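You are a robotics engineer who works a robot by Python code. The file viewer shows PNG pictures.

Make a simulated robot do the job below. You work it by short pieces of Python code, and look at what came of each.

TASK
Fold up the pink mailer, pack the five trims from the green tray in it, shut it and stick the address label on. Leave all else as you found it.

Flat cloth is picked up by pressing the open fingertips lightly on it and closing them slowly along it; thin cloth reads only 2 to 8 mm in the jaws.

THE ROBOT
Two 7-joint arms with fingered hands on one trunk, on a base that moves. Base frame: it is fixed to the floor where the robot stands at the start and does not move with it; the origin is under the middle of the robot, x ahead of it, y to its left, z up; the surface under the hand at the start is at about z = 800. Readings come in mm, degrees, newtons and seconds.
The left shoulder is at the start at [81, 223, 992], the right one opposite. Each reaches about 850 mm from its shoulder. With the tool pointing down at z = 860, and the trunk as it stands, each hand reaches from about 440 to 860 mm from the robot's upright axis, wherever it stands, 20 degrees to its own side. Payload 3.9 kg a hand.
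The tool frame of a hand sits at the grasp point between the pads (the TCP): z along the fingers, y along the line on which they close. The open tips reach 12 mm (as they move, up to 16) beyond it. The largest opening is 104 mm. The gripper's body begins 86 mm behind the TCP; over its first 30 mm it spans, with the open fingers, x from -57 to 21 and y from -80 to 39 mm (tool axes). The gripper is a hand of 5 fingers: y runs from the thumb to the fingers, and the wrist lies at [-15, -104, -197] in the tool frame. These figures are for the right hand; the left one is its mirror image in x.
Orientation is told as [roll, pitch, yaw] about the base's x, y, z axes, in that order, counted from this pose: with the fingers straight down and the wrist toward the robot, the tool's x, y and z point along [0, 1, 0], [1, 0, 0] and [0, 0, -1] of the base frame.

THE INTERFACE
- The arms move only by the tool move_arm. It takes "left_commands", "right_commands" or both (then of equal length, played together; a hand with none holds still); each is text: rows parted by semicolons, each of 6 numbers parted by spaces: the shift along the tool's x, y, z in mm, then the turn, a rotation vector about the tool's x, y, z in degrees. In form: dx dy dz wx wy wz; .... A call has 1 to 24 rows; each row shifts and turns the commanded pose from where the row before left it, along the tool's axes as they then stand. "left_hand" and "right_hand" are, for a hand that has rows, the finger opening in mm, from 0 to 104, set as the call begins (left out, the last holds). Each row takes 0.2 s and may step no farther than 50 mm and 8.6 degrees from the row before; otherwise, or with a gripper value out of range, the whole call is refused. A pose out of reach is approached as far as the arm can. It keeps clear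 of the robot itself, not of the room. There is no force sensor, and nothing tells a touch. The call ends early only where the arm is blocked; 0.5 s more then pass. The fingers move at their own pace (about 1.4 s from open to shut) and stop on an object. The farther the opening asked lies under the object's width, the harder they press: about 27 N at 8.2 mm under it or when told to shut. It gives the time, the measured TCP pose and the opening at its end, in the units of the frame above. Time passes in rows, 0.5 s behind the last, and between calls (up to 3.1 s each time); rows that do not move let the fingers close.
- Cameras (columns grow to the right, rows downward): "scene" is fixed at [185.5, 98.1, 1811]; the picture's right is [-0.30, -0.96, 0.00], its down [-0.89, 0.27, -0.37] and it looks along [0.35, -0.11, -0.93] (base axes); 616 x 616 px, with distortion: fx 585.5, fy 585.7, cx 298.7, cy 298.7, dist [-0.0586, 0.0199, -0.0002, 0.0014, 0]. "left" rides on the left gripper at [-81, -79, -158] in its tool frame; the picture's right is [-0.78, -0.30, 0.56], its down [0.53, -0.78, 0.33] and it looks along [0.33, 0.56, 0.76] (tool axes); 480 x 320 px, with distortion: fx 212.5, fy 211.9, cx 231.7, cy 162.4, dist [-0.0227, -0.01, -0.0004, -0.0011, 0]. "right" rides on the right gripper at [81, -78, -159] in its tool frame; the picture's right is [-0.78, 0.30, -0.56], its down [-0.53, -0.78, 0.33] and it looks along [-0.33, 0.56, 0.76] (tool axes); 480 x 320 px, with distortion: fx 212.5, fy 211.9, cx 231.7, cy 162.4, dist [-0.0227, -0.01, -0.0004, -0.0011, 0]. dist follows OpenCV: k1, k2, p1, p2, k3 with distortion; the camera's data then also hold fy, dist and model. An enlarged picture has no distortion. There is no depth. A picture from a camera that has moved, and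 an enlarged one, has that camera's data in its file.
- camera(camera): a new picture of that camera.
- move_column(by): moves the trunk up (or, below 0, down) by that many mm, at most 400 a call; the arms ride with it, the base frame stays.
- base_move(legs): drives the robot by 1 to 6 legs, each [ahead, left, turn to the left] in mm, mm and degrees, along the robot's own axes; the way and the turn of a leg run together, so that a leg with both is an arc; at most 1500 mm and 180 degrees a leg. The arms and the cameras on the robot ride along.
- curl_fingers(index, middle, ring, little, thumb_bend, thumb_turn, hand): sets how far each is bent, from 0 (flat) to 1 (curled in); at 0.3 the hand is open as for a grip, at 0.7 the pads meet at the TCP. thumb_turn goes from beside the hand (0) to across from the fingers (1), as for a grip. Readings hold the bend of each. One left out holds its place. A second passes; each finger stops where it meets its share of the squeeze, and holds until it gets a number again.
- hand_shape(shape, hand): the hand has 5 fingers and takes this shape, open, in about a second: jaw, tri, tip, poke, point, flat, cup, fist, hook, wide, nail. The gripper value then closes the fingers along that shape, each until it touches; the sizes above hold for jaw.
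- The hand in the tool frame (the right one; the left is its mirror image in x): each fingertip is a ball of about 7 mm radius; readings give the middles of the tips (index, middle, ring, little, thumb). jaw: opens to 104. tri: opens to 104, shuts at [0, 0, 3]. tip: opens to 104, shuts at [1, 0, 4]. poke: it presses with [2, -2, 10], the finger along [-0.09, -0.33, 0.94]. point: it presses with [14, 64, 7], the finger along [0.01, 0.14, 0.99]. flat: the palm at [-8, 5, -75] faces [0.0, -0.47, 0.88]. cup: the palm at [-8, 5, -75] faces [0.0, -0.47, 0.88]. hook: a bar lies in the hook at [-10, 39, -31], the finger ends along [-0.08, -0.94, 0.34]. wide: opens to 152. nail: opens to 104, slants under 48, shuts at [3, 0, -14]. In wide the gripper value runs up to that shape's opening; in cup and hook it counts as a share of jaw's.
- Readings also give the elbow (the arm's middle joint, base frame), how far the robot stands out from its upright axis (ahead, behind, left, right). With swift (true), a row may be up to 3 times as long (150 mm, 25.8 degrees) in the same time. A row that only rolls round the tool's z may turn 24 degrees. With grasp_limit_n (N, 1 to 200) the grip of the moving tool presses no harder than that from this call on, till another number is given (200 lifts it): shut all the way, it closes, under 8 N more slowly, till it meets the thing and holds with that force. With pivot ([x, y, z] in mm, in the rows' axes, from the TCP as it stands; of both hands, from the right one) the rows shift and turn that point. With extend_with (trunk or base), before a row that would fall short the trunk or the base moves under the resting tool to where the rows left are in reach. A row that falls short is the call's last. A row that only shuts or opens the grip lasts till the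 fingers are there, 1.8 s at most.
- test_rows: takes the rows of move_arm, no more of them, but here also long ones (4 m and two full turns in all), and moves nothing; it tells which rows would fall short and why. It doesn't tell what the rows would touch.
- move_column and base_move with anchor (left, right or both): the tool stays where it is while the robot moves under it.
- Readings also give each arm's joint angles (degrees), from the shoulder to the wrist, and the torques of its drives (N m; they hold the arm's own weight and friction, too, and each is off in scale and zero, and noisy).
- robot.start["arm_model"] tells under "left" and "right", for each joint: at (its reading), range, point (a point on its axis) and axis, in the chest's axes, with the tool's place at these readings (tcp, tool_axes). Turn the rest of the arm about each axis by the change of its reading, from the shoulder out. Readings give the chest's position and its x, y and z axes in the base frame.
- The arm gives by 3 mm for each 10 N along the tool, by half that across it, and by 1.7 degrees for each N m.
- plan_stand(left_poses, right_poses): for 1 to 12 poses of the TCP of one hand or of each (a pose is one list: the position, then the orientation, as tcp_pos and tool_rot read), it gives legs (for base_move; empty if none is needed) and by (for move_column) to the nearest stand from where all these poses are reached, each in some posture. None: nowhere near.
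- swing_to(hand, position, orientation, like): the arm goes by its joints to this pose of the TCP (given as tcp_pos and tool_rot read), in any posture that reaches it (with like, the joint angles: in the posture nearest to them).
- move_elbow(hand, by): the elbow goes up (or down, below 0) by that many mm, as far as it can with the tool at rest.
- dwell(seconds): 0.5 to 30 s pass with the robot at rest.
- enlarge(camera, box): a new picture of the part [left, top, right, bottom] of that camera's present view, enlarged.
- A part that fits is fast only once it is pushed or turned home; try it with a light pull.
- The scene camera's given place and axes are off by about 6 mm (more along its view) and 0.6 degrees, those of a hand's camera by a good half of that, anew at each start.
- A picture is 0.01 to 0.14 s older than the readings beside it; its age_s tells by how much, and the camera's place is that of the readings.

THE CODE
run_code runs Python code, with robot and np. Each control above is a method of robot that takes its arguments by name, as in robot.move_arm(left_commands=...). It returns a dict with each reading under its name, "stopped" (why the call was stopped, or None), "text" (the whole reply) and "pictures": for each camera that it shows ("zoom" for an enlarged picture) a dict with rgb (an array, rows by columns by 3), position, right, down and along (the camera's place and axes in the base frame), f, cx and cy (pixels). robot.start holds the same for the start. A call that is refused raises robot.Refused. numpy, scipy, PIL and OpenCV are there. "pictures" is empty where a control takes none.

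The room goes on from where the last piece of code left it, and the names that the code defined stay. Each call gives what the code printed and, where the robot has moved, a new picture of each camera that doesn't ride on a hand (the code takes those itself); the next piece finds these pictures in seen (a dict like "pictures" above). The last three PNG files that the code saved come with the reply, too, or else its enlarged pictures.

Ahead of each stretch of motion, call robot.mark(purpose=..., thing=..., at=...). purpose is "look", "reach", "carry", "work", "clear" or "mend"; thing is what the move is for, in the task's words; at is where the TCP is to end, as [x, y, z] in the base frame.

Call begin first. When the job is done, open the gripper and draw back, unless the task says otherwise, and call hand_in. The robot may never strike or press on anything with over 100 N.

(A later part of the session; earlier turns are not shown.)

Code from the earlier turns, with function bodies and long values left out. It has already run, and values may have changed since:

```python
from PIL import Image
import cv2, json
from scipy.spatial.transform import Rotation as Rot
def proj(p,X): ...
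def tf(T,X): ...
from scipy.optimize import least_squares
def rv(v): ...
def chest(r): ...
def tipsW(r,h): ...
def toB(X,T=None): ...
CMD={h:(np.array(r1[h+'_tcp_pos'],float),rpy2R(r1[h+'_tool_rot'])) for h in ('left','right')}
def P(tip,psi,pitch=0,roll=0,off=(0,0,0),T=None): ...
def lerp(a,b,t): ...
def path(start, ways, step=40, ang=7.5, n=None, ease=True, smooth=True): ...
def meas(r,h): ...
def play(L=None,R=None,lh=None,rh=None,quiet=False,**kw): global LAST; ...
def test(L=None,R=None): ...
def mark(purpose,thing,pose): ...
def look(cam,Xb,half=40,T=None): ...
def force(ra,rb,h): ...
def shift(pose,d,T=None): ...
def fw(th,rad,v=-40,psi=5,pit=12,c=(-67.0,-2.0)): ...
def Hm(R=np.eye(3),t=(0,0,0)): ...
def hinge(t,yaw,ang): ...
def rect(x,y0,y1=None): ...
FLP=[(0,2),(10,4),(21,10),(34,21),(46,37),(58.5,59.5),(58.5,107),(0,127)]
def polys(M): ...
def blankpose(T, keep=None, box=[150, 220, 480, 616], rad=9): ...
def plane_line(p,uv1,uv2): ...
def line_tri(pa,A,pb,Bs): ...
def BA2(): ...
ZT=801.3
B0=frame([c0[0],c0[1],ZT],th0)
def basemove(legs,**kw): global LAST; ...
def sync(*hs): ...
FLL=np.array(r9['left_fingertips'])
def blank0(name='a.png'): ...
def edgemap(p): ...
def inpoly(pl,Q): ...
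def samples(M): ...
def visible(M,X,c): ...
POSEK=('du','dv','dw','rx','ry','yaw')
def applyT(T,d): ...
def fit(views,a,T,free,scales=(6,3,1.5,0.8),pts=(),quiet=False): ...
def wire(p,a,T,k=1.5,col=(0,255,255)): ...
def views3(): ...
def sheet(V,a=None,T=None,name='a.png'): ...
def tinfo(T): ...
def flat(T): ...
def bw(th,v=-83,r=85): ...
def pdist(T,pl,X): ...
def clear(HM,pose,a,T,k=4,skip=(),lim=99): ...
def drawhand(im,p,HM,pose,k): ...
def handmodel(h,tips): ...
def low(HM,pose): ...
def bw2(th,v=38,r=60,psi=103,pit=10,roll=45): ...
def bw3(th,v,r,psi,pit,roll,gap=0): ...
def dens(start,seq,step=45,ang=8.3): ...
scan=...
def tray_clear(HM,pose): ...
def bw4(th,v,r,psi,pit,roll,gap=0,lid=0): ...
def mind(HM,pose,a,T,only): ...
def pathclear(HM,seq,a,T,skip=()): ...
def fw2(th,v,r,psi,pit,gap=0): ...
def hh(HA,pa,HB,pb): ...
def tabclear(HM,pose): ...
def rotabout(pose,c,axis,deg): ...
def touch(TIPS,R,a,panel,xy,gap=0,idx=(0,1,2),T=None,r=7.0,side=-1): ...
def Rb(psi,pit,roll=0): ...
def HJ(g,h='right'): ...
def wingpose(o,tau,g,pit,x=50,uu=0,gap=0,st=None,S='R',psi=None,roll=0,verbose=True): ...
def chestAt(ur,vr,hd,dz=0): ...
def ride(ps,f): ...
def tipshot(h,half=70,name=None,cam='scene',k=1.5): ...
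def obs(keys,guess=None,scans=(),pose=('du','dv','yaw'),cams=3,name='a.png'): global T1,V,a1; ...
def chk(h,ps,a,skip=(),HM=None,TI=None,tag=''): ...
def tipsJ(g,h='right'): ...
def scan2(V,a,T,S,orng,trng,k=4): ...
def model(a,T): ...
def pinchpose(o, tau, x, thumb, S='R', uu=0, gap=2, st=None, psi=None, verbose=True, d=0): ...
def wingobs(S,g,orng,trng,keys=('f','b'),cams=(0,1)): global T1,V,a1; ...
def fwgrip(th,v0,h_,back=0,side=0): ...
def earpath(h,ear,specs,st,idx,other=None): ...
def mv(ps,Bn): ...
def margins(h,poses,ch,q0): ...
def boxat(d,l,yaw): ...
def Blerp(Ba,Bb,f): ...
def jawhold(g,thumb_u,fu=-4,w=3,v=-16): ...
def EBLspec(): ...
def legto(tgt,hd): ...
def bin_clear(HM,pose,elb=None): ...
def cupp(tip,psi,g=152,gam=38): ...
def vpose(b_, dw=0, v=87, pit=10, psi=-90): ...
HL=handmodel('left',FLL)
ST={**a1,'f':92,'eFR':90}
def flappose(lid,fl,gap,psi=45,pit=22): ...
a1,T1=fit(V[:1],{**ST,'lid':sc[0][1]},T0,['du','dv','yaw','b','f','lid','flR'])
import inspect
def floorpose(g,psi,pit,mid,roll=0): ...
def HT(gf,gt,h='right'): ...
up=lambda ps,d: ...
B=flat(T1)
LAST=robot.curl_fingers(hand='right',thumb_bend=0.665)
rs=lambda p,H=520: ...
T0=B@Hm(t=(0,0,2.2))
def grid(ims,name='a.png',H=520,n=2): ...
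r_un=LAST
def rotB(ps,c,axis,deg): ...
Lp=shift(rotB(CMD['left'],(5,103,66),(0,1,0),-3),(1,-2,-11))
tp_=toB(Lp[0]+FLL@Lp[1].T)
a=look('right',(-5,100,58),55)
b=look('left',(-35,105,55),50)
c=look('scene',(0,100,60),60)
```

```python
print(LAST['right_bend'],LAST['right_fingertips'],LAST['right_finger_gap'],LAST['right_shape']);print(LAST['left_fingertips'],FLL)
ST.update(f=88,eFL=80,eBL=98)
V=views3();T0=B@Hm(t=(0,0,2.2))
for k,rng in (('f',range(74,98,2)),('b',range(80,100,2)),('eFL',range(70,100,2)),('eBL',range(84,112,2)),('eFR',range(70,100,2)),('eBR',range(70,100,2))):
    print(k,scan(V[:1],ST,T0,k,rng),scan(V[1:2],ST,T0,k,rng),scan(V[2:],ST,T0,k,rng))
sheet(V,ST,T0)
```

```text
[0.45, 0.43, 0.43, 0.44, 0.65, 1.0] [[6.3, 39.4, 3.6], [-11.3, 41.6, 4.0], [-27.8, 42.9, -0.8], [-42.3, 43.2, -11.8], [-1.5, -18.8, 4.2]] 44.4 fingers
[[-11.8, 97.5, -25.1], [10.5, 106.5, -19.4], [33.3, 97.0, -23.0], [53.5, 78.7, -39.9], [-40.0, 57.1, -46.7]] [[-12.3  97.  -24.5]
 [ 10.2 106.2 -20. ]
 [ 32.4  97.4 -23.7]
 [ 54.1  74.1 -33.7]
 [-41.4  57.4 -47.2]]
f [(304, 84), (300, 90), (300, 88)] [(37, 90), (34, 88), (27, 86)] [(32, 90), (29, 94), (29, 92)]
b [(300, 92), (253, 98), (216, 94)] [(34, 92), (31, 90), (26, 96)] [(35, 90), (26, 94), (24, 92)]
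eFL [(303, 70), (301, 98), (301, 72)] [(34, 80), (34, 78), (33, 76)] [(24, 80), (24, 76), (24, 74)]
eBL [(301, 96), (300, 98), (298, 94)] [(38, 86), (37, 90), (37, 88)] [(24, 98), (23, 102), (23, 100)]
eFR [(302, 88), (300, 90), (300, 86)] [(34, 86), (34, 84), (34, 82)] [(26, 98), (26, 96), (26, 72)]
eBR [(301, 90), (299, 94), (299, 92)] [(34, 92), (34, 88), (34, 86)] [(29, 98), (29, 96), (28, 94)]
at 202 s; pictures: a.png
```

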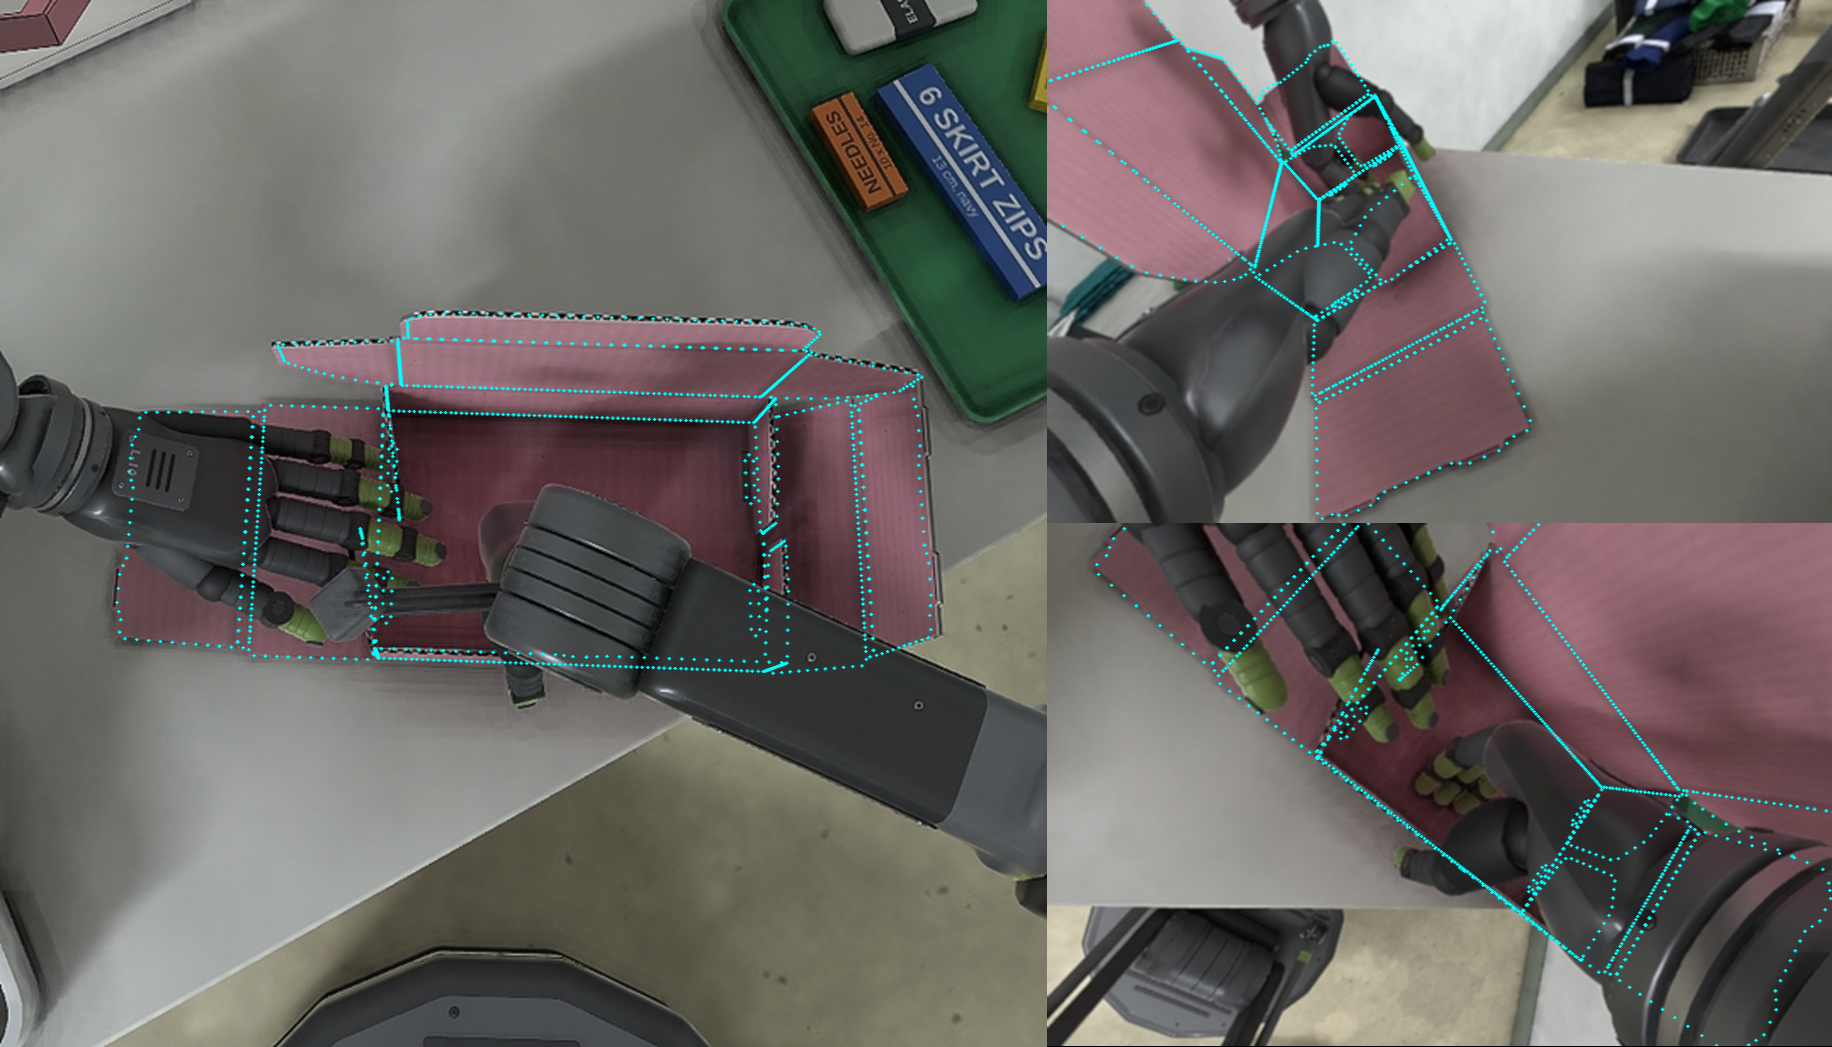

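```python
ST.update(f=91,b=87,lid=3,eFR=88,eBR=90,oR=54,tR=25);print(FLP)
Lq=shift(CMD['left'],(6,-1.5,-3));pl=Lq;h3c=Lq;HLm=HL
W0=wingpose(54,25,70,46,x=48,gap=16)
TI=tipsJ(70,'right');H70=HJ(70,'right')
c0=CMD['right']
wa=shift(c0,(-3,-4,70));wb=shift(lerp(c0,W0,0.4),(0,0,0));wb=(tf(B,[-40,-70,135]),wb[1]);wc=(W0[0]+B[:3,:3]@np.array([-8,-5,55.]),lerp(c0,W0,0.85)[1])
Rr_=path(c0,[wa,wb,wc,W0],step=38)
for ps in Rr_: print(toB(ps[0]+TI[[1,4]]@ps[1].T).round().astype(int).tolist(),[c[:3] for c in clear(H70,ps,ST,B,1)],hh(H70,ps,HL,pl)[0],tray_clear(H70,ps))
print(margins('right',Rr_,chest(LAST),LAST['right_joint angles']))
test(None,Rr_)
```

```text
[(0, 2), (10, 4), (21, 10), (34, 21), (46, 37), (58.5, 59.5), (58.5, 107), (0, 127)]
54 25 70 46 tips [[0.0, -183.0, 105.0], [-11.0, -244.0, 45.0]] inner (10.0, 'mid2') outer (46.2, 'mid3', 'sR') oth (49.6, 'lit3', 'flR') tab (42.1, 'th3') hh 253.4
[[-39, 19, 25], [-113, 24, 69]] [(16.8, 'mid3', 'base')] 22.6 None
[[-40, 16, 61], [-114, 21, 105]] [(19.1, 'idx3', 'f')] 34.5 None
[[-35, 7, 80], [-110, 5, 120]] [(25.8, 'idx3', 'f')] 51.3 None
[[-27, -3, 88], [-105, -15, 123]] [(35.5, 'idx3', 'f')] 64.7 None
[[-20, -14, 97], [-98, -34, 126]] [(46.1, 'idx3', 'f')] 78.5 None
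[[-14, -25, 106], [-92, -54, 128]] [(47.2, 'ring1', 'lid')] 93.2 None
[[-8, -37, 116], [-84, -73, 130]] [(42.6, 'ring1', 'lid')] 108.7 None
[[-3, -49, 125], [-77, -91, 132]] [(37.8, 'lit1', 'lid')] 124.8 None
[[0, -65, 130], [-70, -114, 130]] [(34.7, 'lit1', 'flR')] 142.5 None
[[2, -84, 134], [-64, -138, 126]] [(13.3, 'th3', 'iR')] 161.5 None
[[2, -103, 138], [-58, -161, 121]] [(-7.0, 'th3', 'iR')] 181.2 None
[[3, -123, 141], [-51, -184, 117]] [(14.6, 'th3', 'iR')] 201.5 None
[[3, -143, 145], [-44, -207, 113]] [(14.6, 'ring3', 'iR')] 222.5 None
[[2, -164, 149], [-37, -229, 109]] [(14.6, 'ring3', 'iR')] 244.1 None
[[2, -182, 149], [-30, -247, 103]] [(21.9, 'idx3', 'iR')] 262.8 None
[[1, -186, 134], [-22, -249, 82]] [(15.5, 'idx3', 'iR')] 261.8 None
[[0, -184, 113], [-14, -245, 55]] [(10.7, 'mid2', 'iR')] 255.6 None
[[0, -183, 105], [-11, -244, 45]] [(10.0, 'mid2', 'iR')] 253.4 None
[26, 27, 32, 38, 41, 38, 37, 36, 37, 38, 41, 46, 42, 39, 40, 31, 23, 19]
every row is in reach
right fingertips at the last pose, as now bent (base frame): [[251.0, -205.0, 906.0], [268.0, -209.0, 908.0], [283.0, -217.0, 911.0], [294.0, -229.0, 919.0], [245.0, -242.0, 867.0]]
at 202 s; pictures: scene
```

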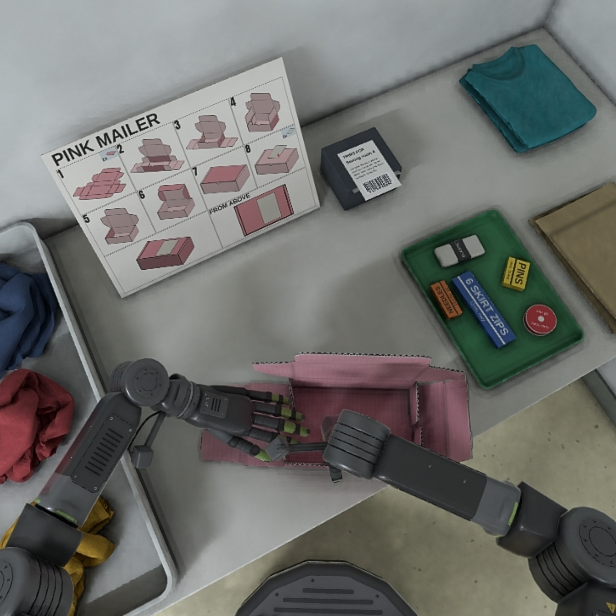

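```python
wb=(tf(B,[-38,-85,158]),lerp(c0,W0,0.42)[1]);wc=(W0[0]+B[:3,:3]@np.array([-10,0,66.]),lerp(c0,W0,0.78)[1])
Rr_=path(c0,[wa,wb,wc,W0],step=40)
cl=[clear(H70,ps,ST,B,1)[0][:3] for ps in Rr_];print(cl)
assert min(c[0] for c in cl)>8
Ls=path(CMD['left'],[Lq],n=2)
mark('reach','right side wing of the pink mailer',W0)
play(Ls+[Lq]*len(Rr_),[c0]*2+Rr_,rh=70)
print(LAST['right_shape'],LAST['right_bend'],force(r_un,LAST,'left'))
obs(['f','b','lid','eFR','eBR','eBL','oR','tR','flR'],scans=[('f',range(66,96,2)),('b',range(70,100,2))],cams=1);tinfo(T1)
```

```text
[(17.9, 'mid3', 'base'), (19.1, 'idx3', 'f'), (27.7, 'idx3', 'f'), (39.6, 'idx3', 'f'), (51.9, 'ring1', 'lid'), (46.8, 'ring1', 'lid'), (42.3, 'ring1', 'lid'), (37.3, 'lit1', 'lid'), (32.9, 'lit2', 'flR'), (15.3, 'th3', 'iR'), (8.9, 'th3', 'iR'), (25.5, 'ring3', 'iR'), (22.4, 'ring3', 'iR'), (26.7, 'mid3', 'iR'), (18.7, 'idx3', 'iR'), (10.6, 'idx3', 'iR'), (9.4, 'mid2', 'iR'), (10.0, 'mid2', 'iR')]
t 207.6 stopped None
  left tcpB [-25.  178.    8.4] err [-0.8  0.4 -2.5] [0.4 0.6 0.1] gap 96.1 idx [-33.4  90.2  54.2] mid [-13.1  76.9  46.5] thb [-56.4 133.5  72.2] 
    q [55.3, 35.2, -61.7, 62.1, 112.4, -77.8, -77.3] tq [10.49, 4.27, 2.63, -0.28, -1.35, 0.45, 0.14]
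  right tcpB [ -10.2 -216.6   78. ] err [ 0.8 -1.1  0.6] [ 0.3  0.2 -0.1] gap 69.2 idx [ -15.9 -184.5  105.6] mid [   1.  -184.4  105.8] thb [ -10.5 -244.5   45.3] 
    q [41.3, 37.4, -30.9, 52.0, 130.3, -91.4, -97.7] tq [15.56, 5.58, 4.72, 4.43, 1.27, -0.19, 0.03]
wide [0.43, 0.43, 0.43, 0.45, 0.44, 0.99] [-6.5  3.6  0.2]
f [(152, 72), (148, 88), (146, 74)]
b [(252, 98), (222, 88), (221, 92)]
{'du': 4.0, 'dv': -1.6, 'yaw': -1.5, 'f': 69.4, 'b': 102.1, 'lid': -0.4, 'eFR': 87.8, 'eBR': 92.5, 'eBL': 99.2, 'oR': 54.2, 'tR': 21.7, 'flR': -14.7} inl 0.63
pose in B [ 4.  -1.6  2.2] [ 0.   0.  -1.5]
at 208 s; pictures: scene, a.png
```

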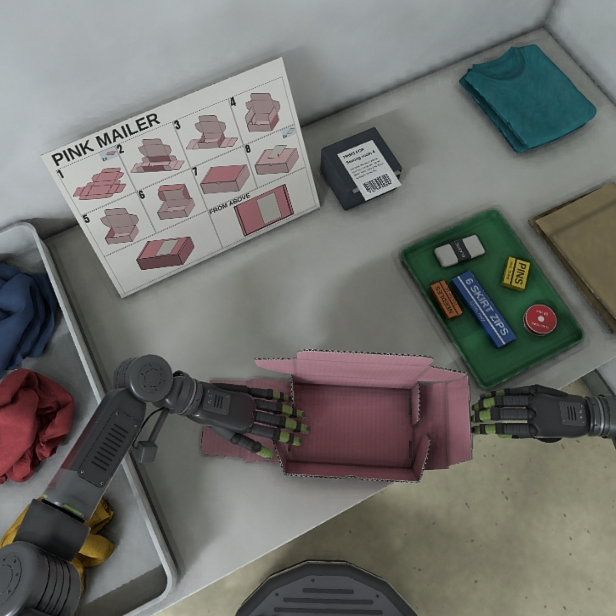

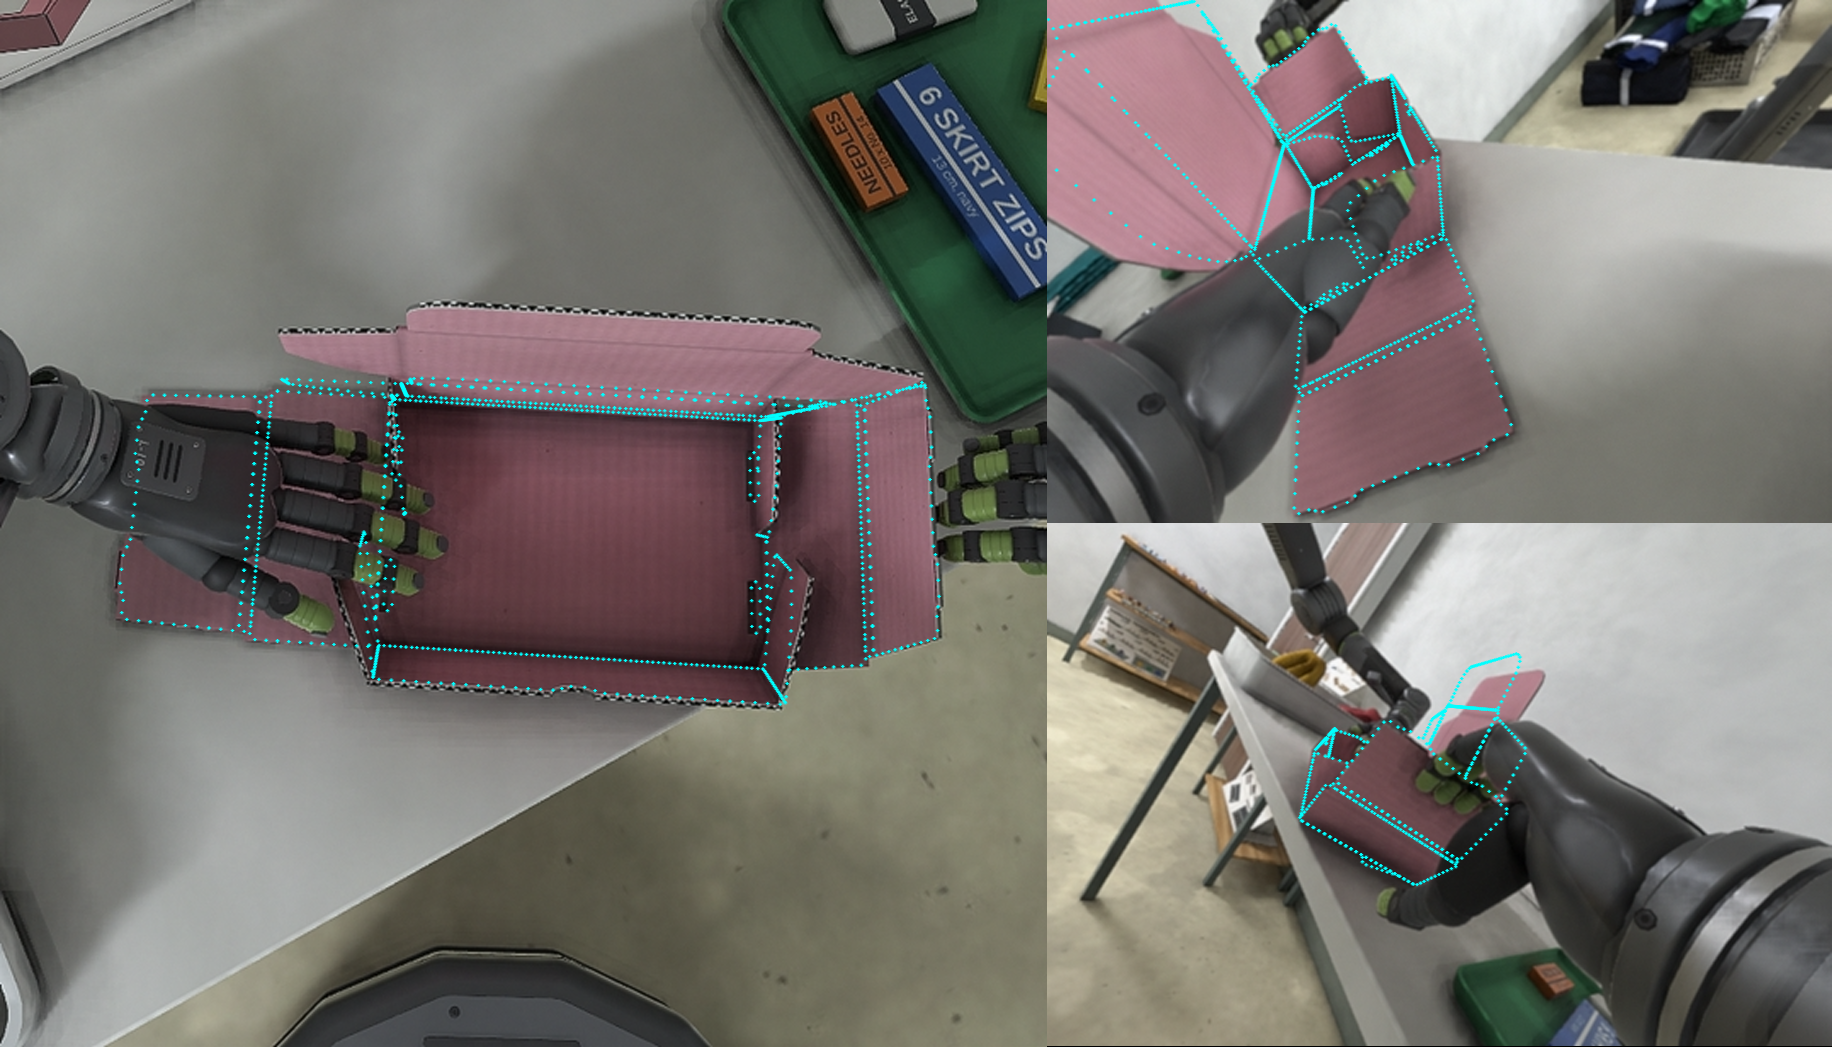

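```python
B=flat(T1);ST.update(f=69,b=92,lid=1,eFR=77,eBR=90,eBL=98,eFL=65,oR=54,tR=22,flR=5)
V=views3();T0=B@Hm(t=(0,0,2.2))
for k,rng in (('f',range(60,80,1)),('b',range(80,100,1)),('lid',range(-10,12,1)),('eFL',range(50,100,2)),('eBL',range(84,112,2)),('eFR',range(66,100,2))):
    print(k,scan(V[:1],ST,T0,k,rng),scan(V[1:2],ST,T0,k,rng))
print(toB(tipsW(LAST,'left')).round(1),LAST['left_bend'],LAST['left_fingertips'])
a=look('scene',(-15,110,60),75);b=look('left',(-45,112,55),60);c=look('scene',(40,-110,80),75)
grid([a['rgb'],b['rgb'],wire(a,ST,T0,1.0),wire(c,ST,T0,1.0)],H=560)
```

```text
f [(356, 69), (352, 70), (351, 68)] [(125, 68), (121, 69), (121, 67)]
b [(432, 94), (379, 93), (359, 91)] [(132, 93), (121, 94), (121, 92)]
lid [(431, 4), (402, -1), (368, 7)] [(137, 3), (134, 4), (129, 2)]
eFL [(356, 78), (356, 66), (355, 64)] [(124, 70), (123, 74), (123, 72)]
eBL [(356, 98), (355, 92), (354, 96)] [(123, 84), (122, 110), (122, 108)]
eFR [(356, 82), (356, 80), (356, 78)] [(121, 78), (121, 76), (120, 82)]
[[-39.8  90.8  54.2]
 [-19.2  78.   46.5]
 [  3.4  86.7  45.7]
 [ 27.4 109.7  48.8]
 [-63.9 133.5  72.2]] [0.0, 0.0, 0.0, 0.0, 0.7, 0.0] [[-11.6, 95.4, -25.4], [10.5, 106.5, -19.4], [32.5, 97.9, -24.6], [54.8, 76.1, -36.6], [-40.0, 57.1, -46.7]]
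at 208 s; pictures: a.png
```

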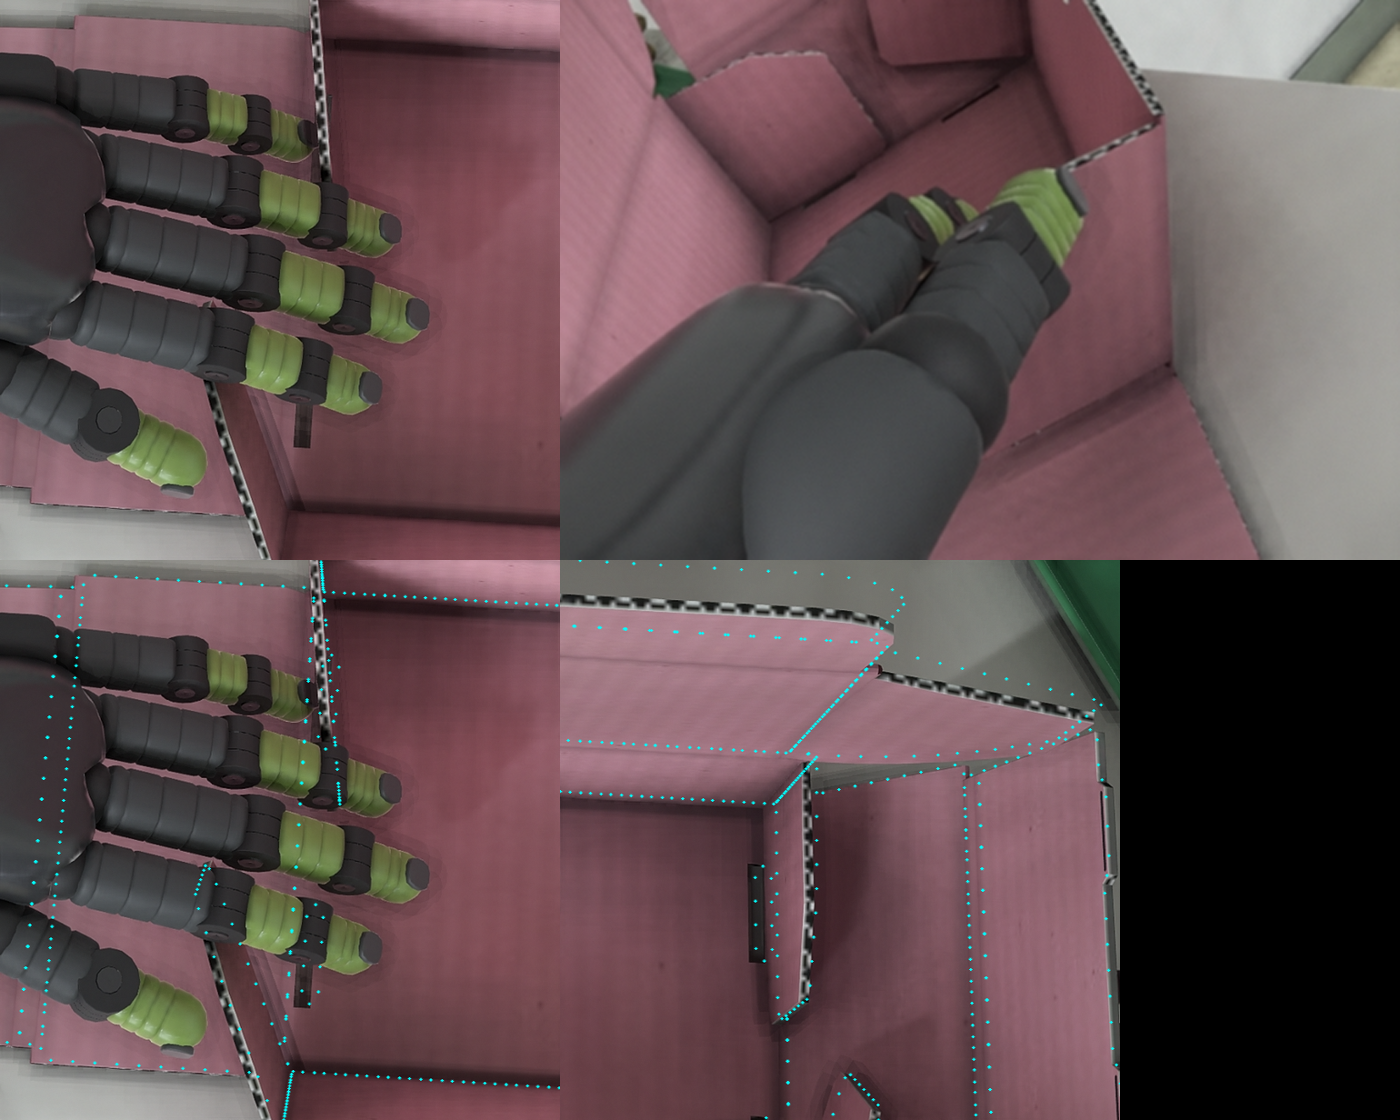

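```python
sync('left')
TL=tipsJ(70,'left');HL70=HJ(70,'left')
def floorL(g,psi,pit,mid,roll=0): return P(mid,psi,pit,roll,off=tipsJ(g,'left')[1])
for psi in (-5,-15,-25,-35):
    ps=floorL(70,psi,-30,[-38,50,8])
    print(psi,toB(ps[0]+TL@ps[1].T).round().astype(int).tolist(),[c[:3] for c in clear(HL70,ps,ST,B,3,skip=('base',))],margins('left',[ps],chest(LAST),LAST['left_joint angles']))
c0=CMD['left'];U1=shift(c0,(0,0,28));U2=shift(c0,(-4,-6,62))
Ls=path(c0,[U1,U2],step=14)
mark('mend','front wall of the pink mailer',U2)
play(L=Ls)
obs(['f','b','lid','eFR','eBR','eBL','eFL','oR','tR'],scans=[('f',range(56,96,2)),('b',range(66,100,2)),('lid',range(-10,12,2)),('eFL',range(50,100,3))],cams=1);tinfo(T1)
```

```text
-5 [[-39, 33, 9], [-38, 50, 8], [-34, 66, 11], [-25, 81, 26], [-111, 45, 52]] [(5.0, 'th3', 'f'), (7.2, 'th2', 'f'), (12.5, 'lit1', 'eBL')] [31]
-15 [[-42, 33, 9], [-38, 50, 8], [-31, 65, 11], [-20, 78, 26], [-111, 58, 52]] [(5.1, 'th3', 'f'), (7.3, 'th2', 'f'), (15.4, 'lit2', 'eBL')] [32]
-25 [[-45, 34, 9], [-38, 50, 8], [-28, 64, 11], [-16, 74, 26], [-109, 71, 52]] [(3.3, 'th3', 'f'), (6.2, 'th2', 'f'), (17.9, 'idx3', 'f')] [34]
-35 [[-47, 36, 9], [-38, 50, 8], [-26, 62, 11], [-12, 70, 26], [-104, 83, 52]] [(-1.0, 'th3', 'f'), (4.2, 'th2', 'f'), (15.4, 'idx3', 'f')] [35]
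t 210.2 stopped None
  left tcpB [-38.3 172.8  63.2] err [-0.7 -0.  -7.2] [ 2.5  0.3 -0.4] gap 0.3 idx [-44.8  81.4 105.9] mid [-23.8  70.5  97.1] thb [-67.6 125.3 125.8] 
    q [59.0, 37.9, -60.9, 71.0, 111.1, -80.2, -66.9] tq [15.89, 3.89, 6.81, 1.2, 1.14, -0.09, -0.12]
f [(-58, 64), (-59, 56), (-62, 88)]
b [(-42, 98), (-54, 96), (-55, 94)]
lid [(0, 10), (-10, 6), (-22, 4)]
eFL [(1, 50), (0, 65), (0, 59)]
{'du': -24.1, 'dv': -10.3, 'yaw': -6.7, 'f': 74.6, 'b': 97.9, 'lid': 5.6, 'eFR': 95.3, 'eBR': 100.9, 'eBL': 19.5, 'eFL': 48.1, 'oR': 80.5, 'tR': -11.2} inl 0.42
pose in B [-24.1 -10.3   2.2] [ 0.   0.  -6.7]
at 210 s; pictures: scene, a.png
```

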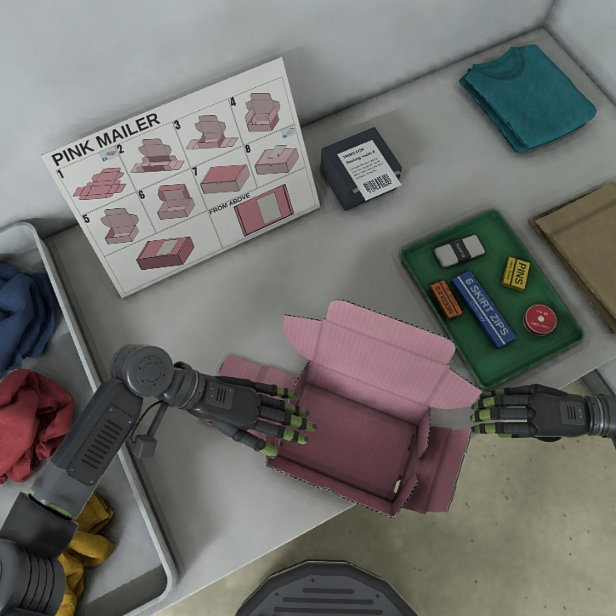

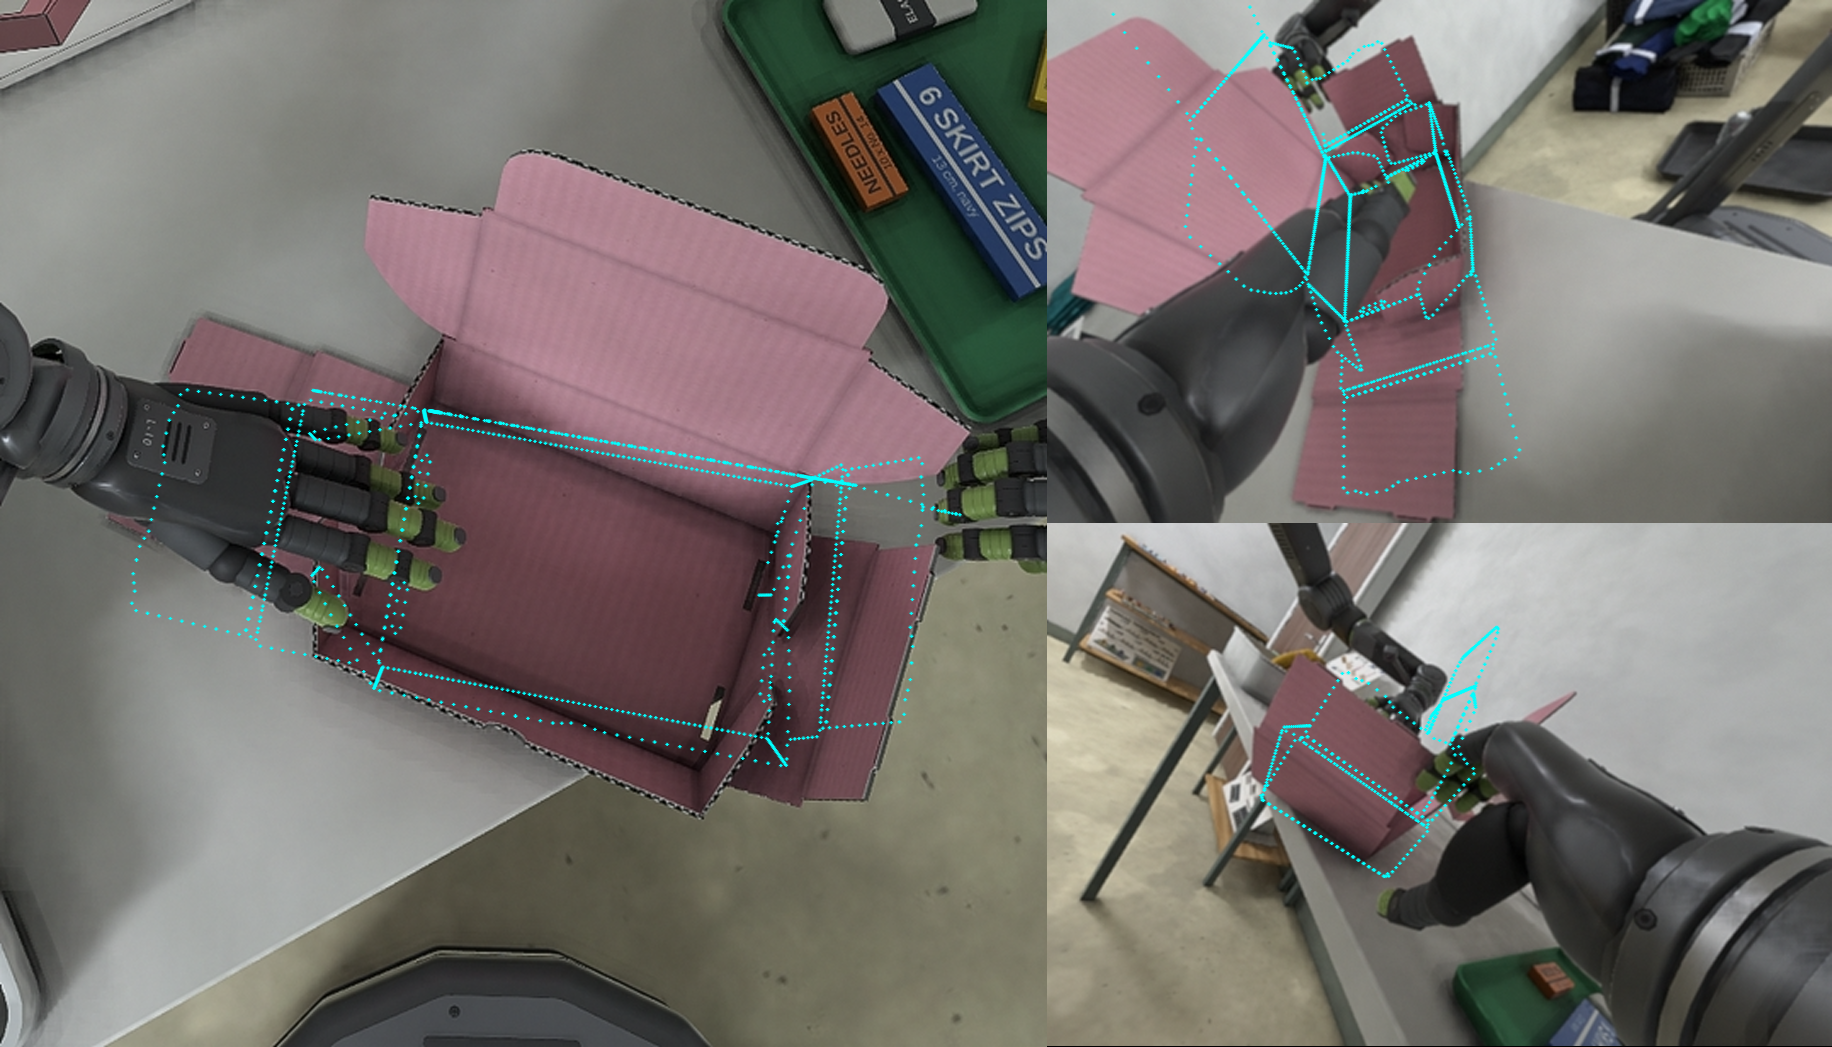

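```python
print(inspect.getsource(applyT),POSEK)
p=V[0];k=1.7
obsP=[('base',(69,-108),(778,531)),('base',(-69,-108),(697,765)),('base',(69,108),(436,404)),('f',(67.7,105.3),(703,817)),('f',(67.7,-105.3),(314,656)),('b',(68.3,105.3),(443,338)),('b',(68.3,-105.3),(810,481)),('lid',(133.6,97),(486,209)),('lid',(133.6,-97),(868,350)),('iL',(65.4,-63.3),(200,318)),('oR',(68.5,-70),(802,805)),('oR',(68.5,70),(877,545))]
keys=['f','b','lid','oL','oR']
def mk(x):
    T=B@Hm(t=x[:3])@np.block([[Rot.from_euler('xyz',x[3:6],degrees=True).as_matrix(),np.zeros((3,1))],[np.zeros((1,3)),np.ones((1,1))]]);return {**ST,**dict(zip(keys,x[6:]))},T
def res(x):
    a,T=mk(x);M=model(a,T);o=[]
    for nm,xy,px in obsP: o+=list(proj(p,tf(M[nm][0],[xy[0],xy[1],0]))[0]*k-np.array(px))
    z=min(toB(tf(T,[su*69,sv*108,0]))[2] for su in(-1,1) for sv in(-1,1));o.append((z-2)*1.0)
    return np.r_[o,0.05*(x[8]-3),0.05*(x[10]-54)]
o=least_squares(res,[-15,0,15,5,10,-20,70,80,3,0,54],loss='soft_l1');print(o.x.round(1),o.fun.round(0))
a,T=mk(o.x);a1,T1=fit(V[:1],a,T,list(POSEK)+['f','b','lid','oL','oR','tR','eFR','eBR','eBL','eFL','flR'],scales=(3,1.5,0.8));tinfo(T1);sheet(V,a1,T1)
print([toB(tf(T1,[su*69,sv*108,0])).round().tolist() for su in(-1,1) for sv in(-1,1)])
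```

```text
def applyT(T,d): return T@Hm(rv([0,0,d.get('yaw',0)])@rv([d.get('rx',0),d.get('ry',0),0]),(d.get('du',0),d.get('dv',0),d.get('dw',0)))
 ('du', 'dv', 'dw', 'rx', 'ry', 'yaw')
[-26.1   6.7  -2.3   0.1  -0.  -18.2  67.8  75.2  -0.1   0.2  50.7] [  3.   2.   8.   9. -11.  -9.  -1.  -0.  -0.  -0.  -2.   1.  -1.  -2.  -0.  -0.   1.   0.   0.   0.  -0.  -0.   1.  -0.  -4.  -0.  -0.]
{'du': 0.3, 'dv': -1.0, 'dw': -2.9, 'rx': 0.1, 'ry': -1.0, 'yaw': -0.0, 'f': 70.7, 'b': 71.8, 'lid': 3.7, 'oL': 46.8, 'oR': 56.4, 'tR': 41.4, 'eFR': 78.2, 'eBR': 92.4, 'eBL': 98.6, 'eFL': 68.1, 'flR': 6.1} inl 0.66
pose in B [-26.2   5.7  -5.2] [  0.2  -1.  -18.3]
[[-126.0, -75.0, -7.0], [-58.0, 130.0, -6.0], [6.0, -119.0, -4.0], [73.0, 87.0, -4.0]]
at 210 s; pictures: a.png
```

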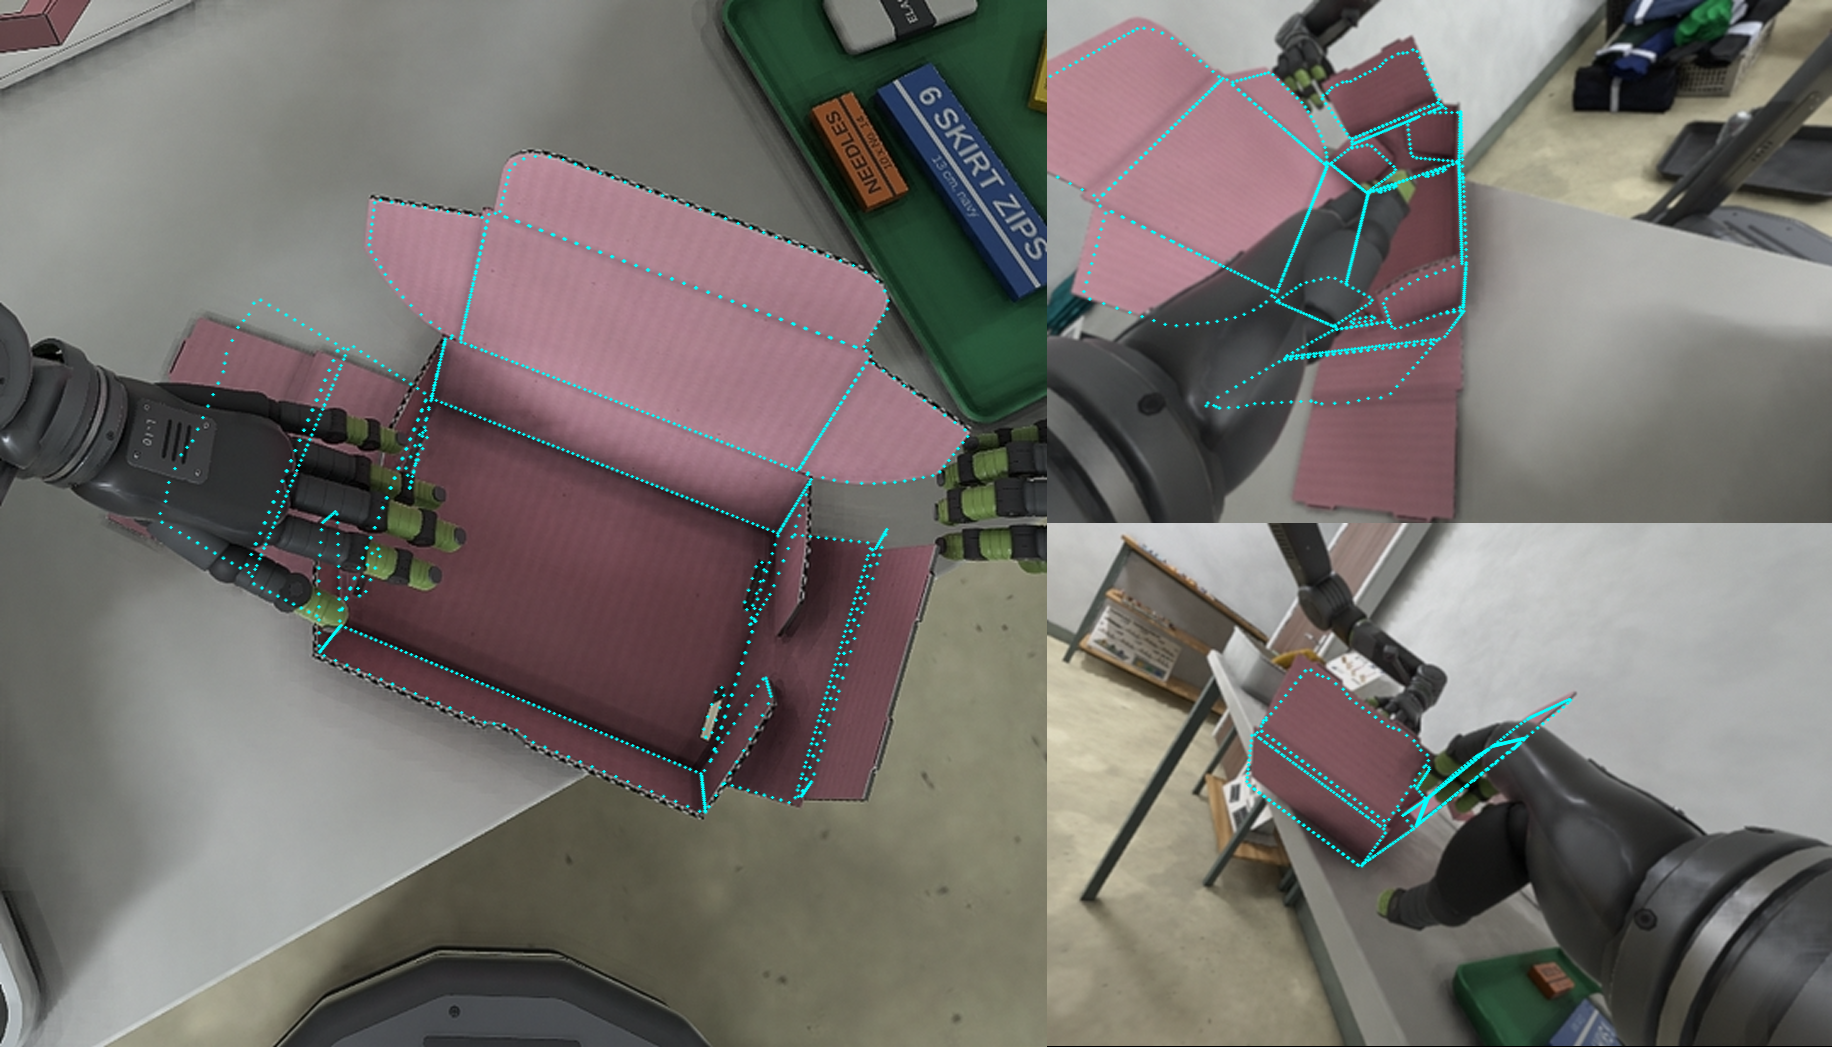

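```python
sync('left');B=flat(T1)
ST.update(f=69,b=75,lid=1,oL=0,oR=53,tR=23,eFR=78,eBR=90,eBL=96,eFL=68,flR=6)
obs(['f','b','lid','eFR','eBR','eBL','eFL','oR','tR','flR'],cams=1);tinfo(T1)
B=flat(T1);print('B',B[:3,3],np.degrees(np.arctan2(B[1,0],B[0,0])),'in B0',toB(B[:3,3],B0))
print('table edge',[toB(tf(B0,[-153,v,0])).round().tolist() for v in (100,0,-100,-200)])
print('tray corners',[toB(tf(B0,[u,v,0])).round().tolist() for u,v in ((-92,-277),(211,-277),(-92,-502))])
print('bin',[toB(tf(B0,[u,313,0])).round().tolist() for u in (-150,100)])
print('robot',toB([-139.2,132.7,ZT]))
print(clear(HJ(70,'right'),meas(LAST,'right'),a1,B,3),clear(HL,meas(LAST,'left'),a1,B,3))
```

```text
{'du': -1.1, 'dv': 1.0, 'yaw': -0.1, 'f': 70.2, 'b': 73.5, 'lid': 3.3, 'eFR': 77.2, 'eBR': 92.2, 'eBL': 98.7, 'eFL': 70.8, 'oR': 54.0, 'tR': 25.5, 'flR': 5.6} inl 0.69
pose in B [-1.1  1.   2.2] [ 0.   0.  -0.1]
B [307.2 -22.1 801.3] -38.71792502229005 in B0 [-61.4 -22.1   0. ]
table edge [[-152.0, 13.0, 0.0], [-78.0, -53.0, 0.0], [-3.0, -120.0, 0.0], [71.0, -187.0, 0.0]]
tray corners [[169.0, -193.0, 0.0], [372.0, 32.0, 0.0], [337.0, -343.0, 0.0]]
bin [[-308.0, 158.0, 0.0], [-141.0, 344.0, 0.0]]
robot [-445.1 -158.4    0. ]
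[(6.6, 'ring2', 'flR', 'out', (70, 62)), (6.6, 'ring3', 'flR', 'out', (70, 62)), (8.4, 'mid2', 'flR', 'in', (72, 56))] [(24.6, 'lit3', 'eBL', 'out', (77, -76)), (32.4, 'ring3', 'eBL', 'in', (96, -72)), (34.9, 'ring2', 'eBL', 'out', (99, -75))]
at 210 s; pictures: a.png
```

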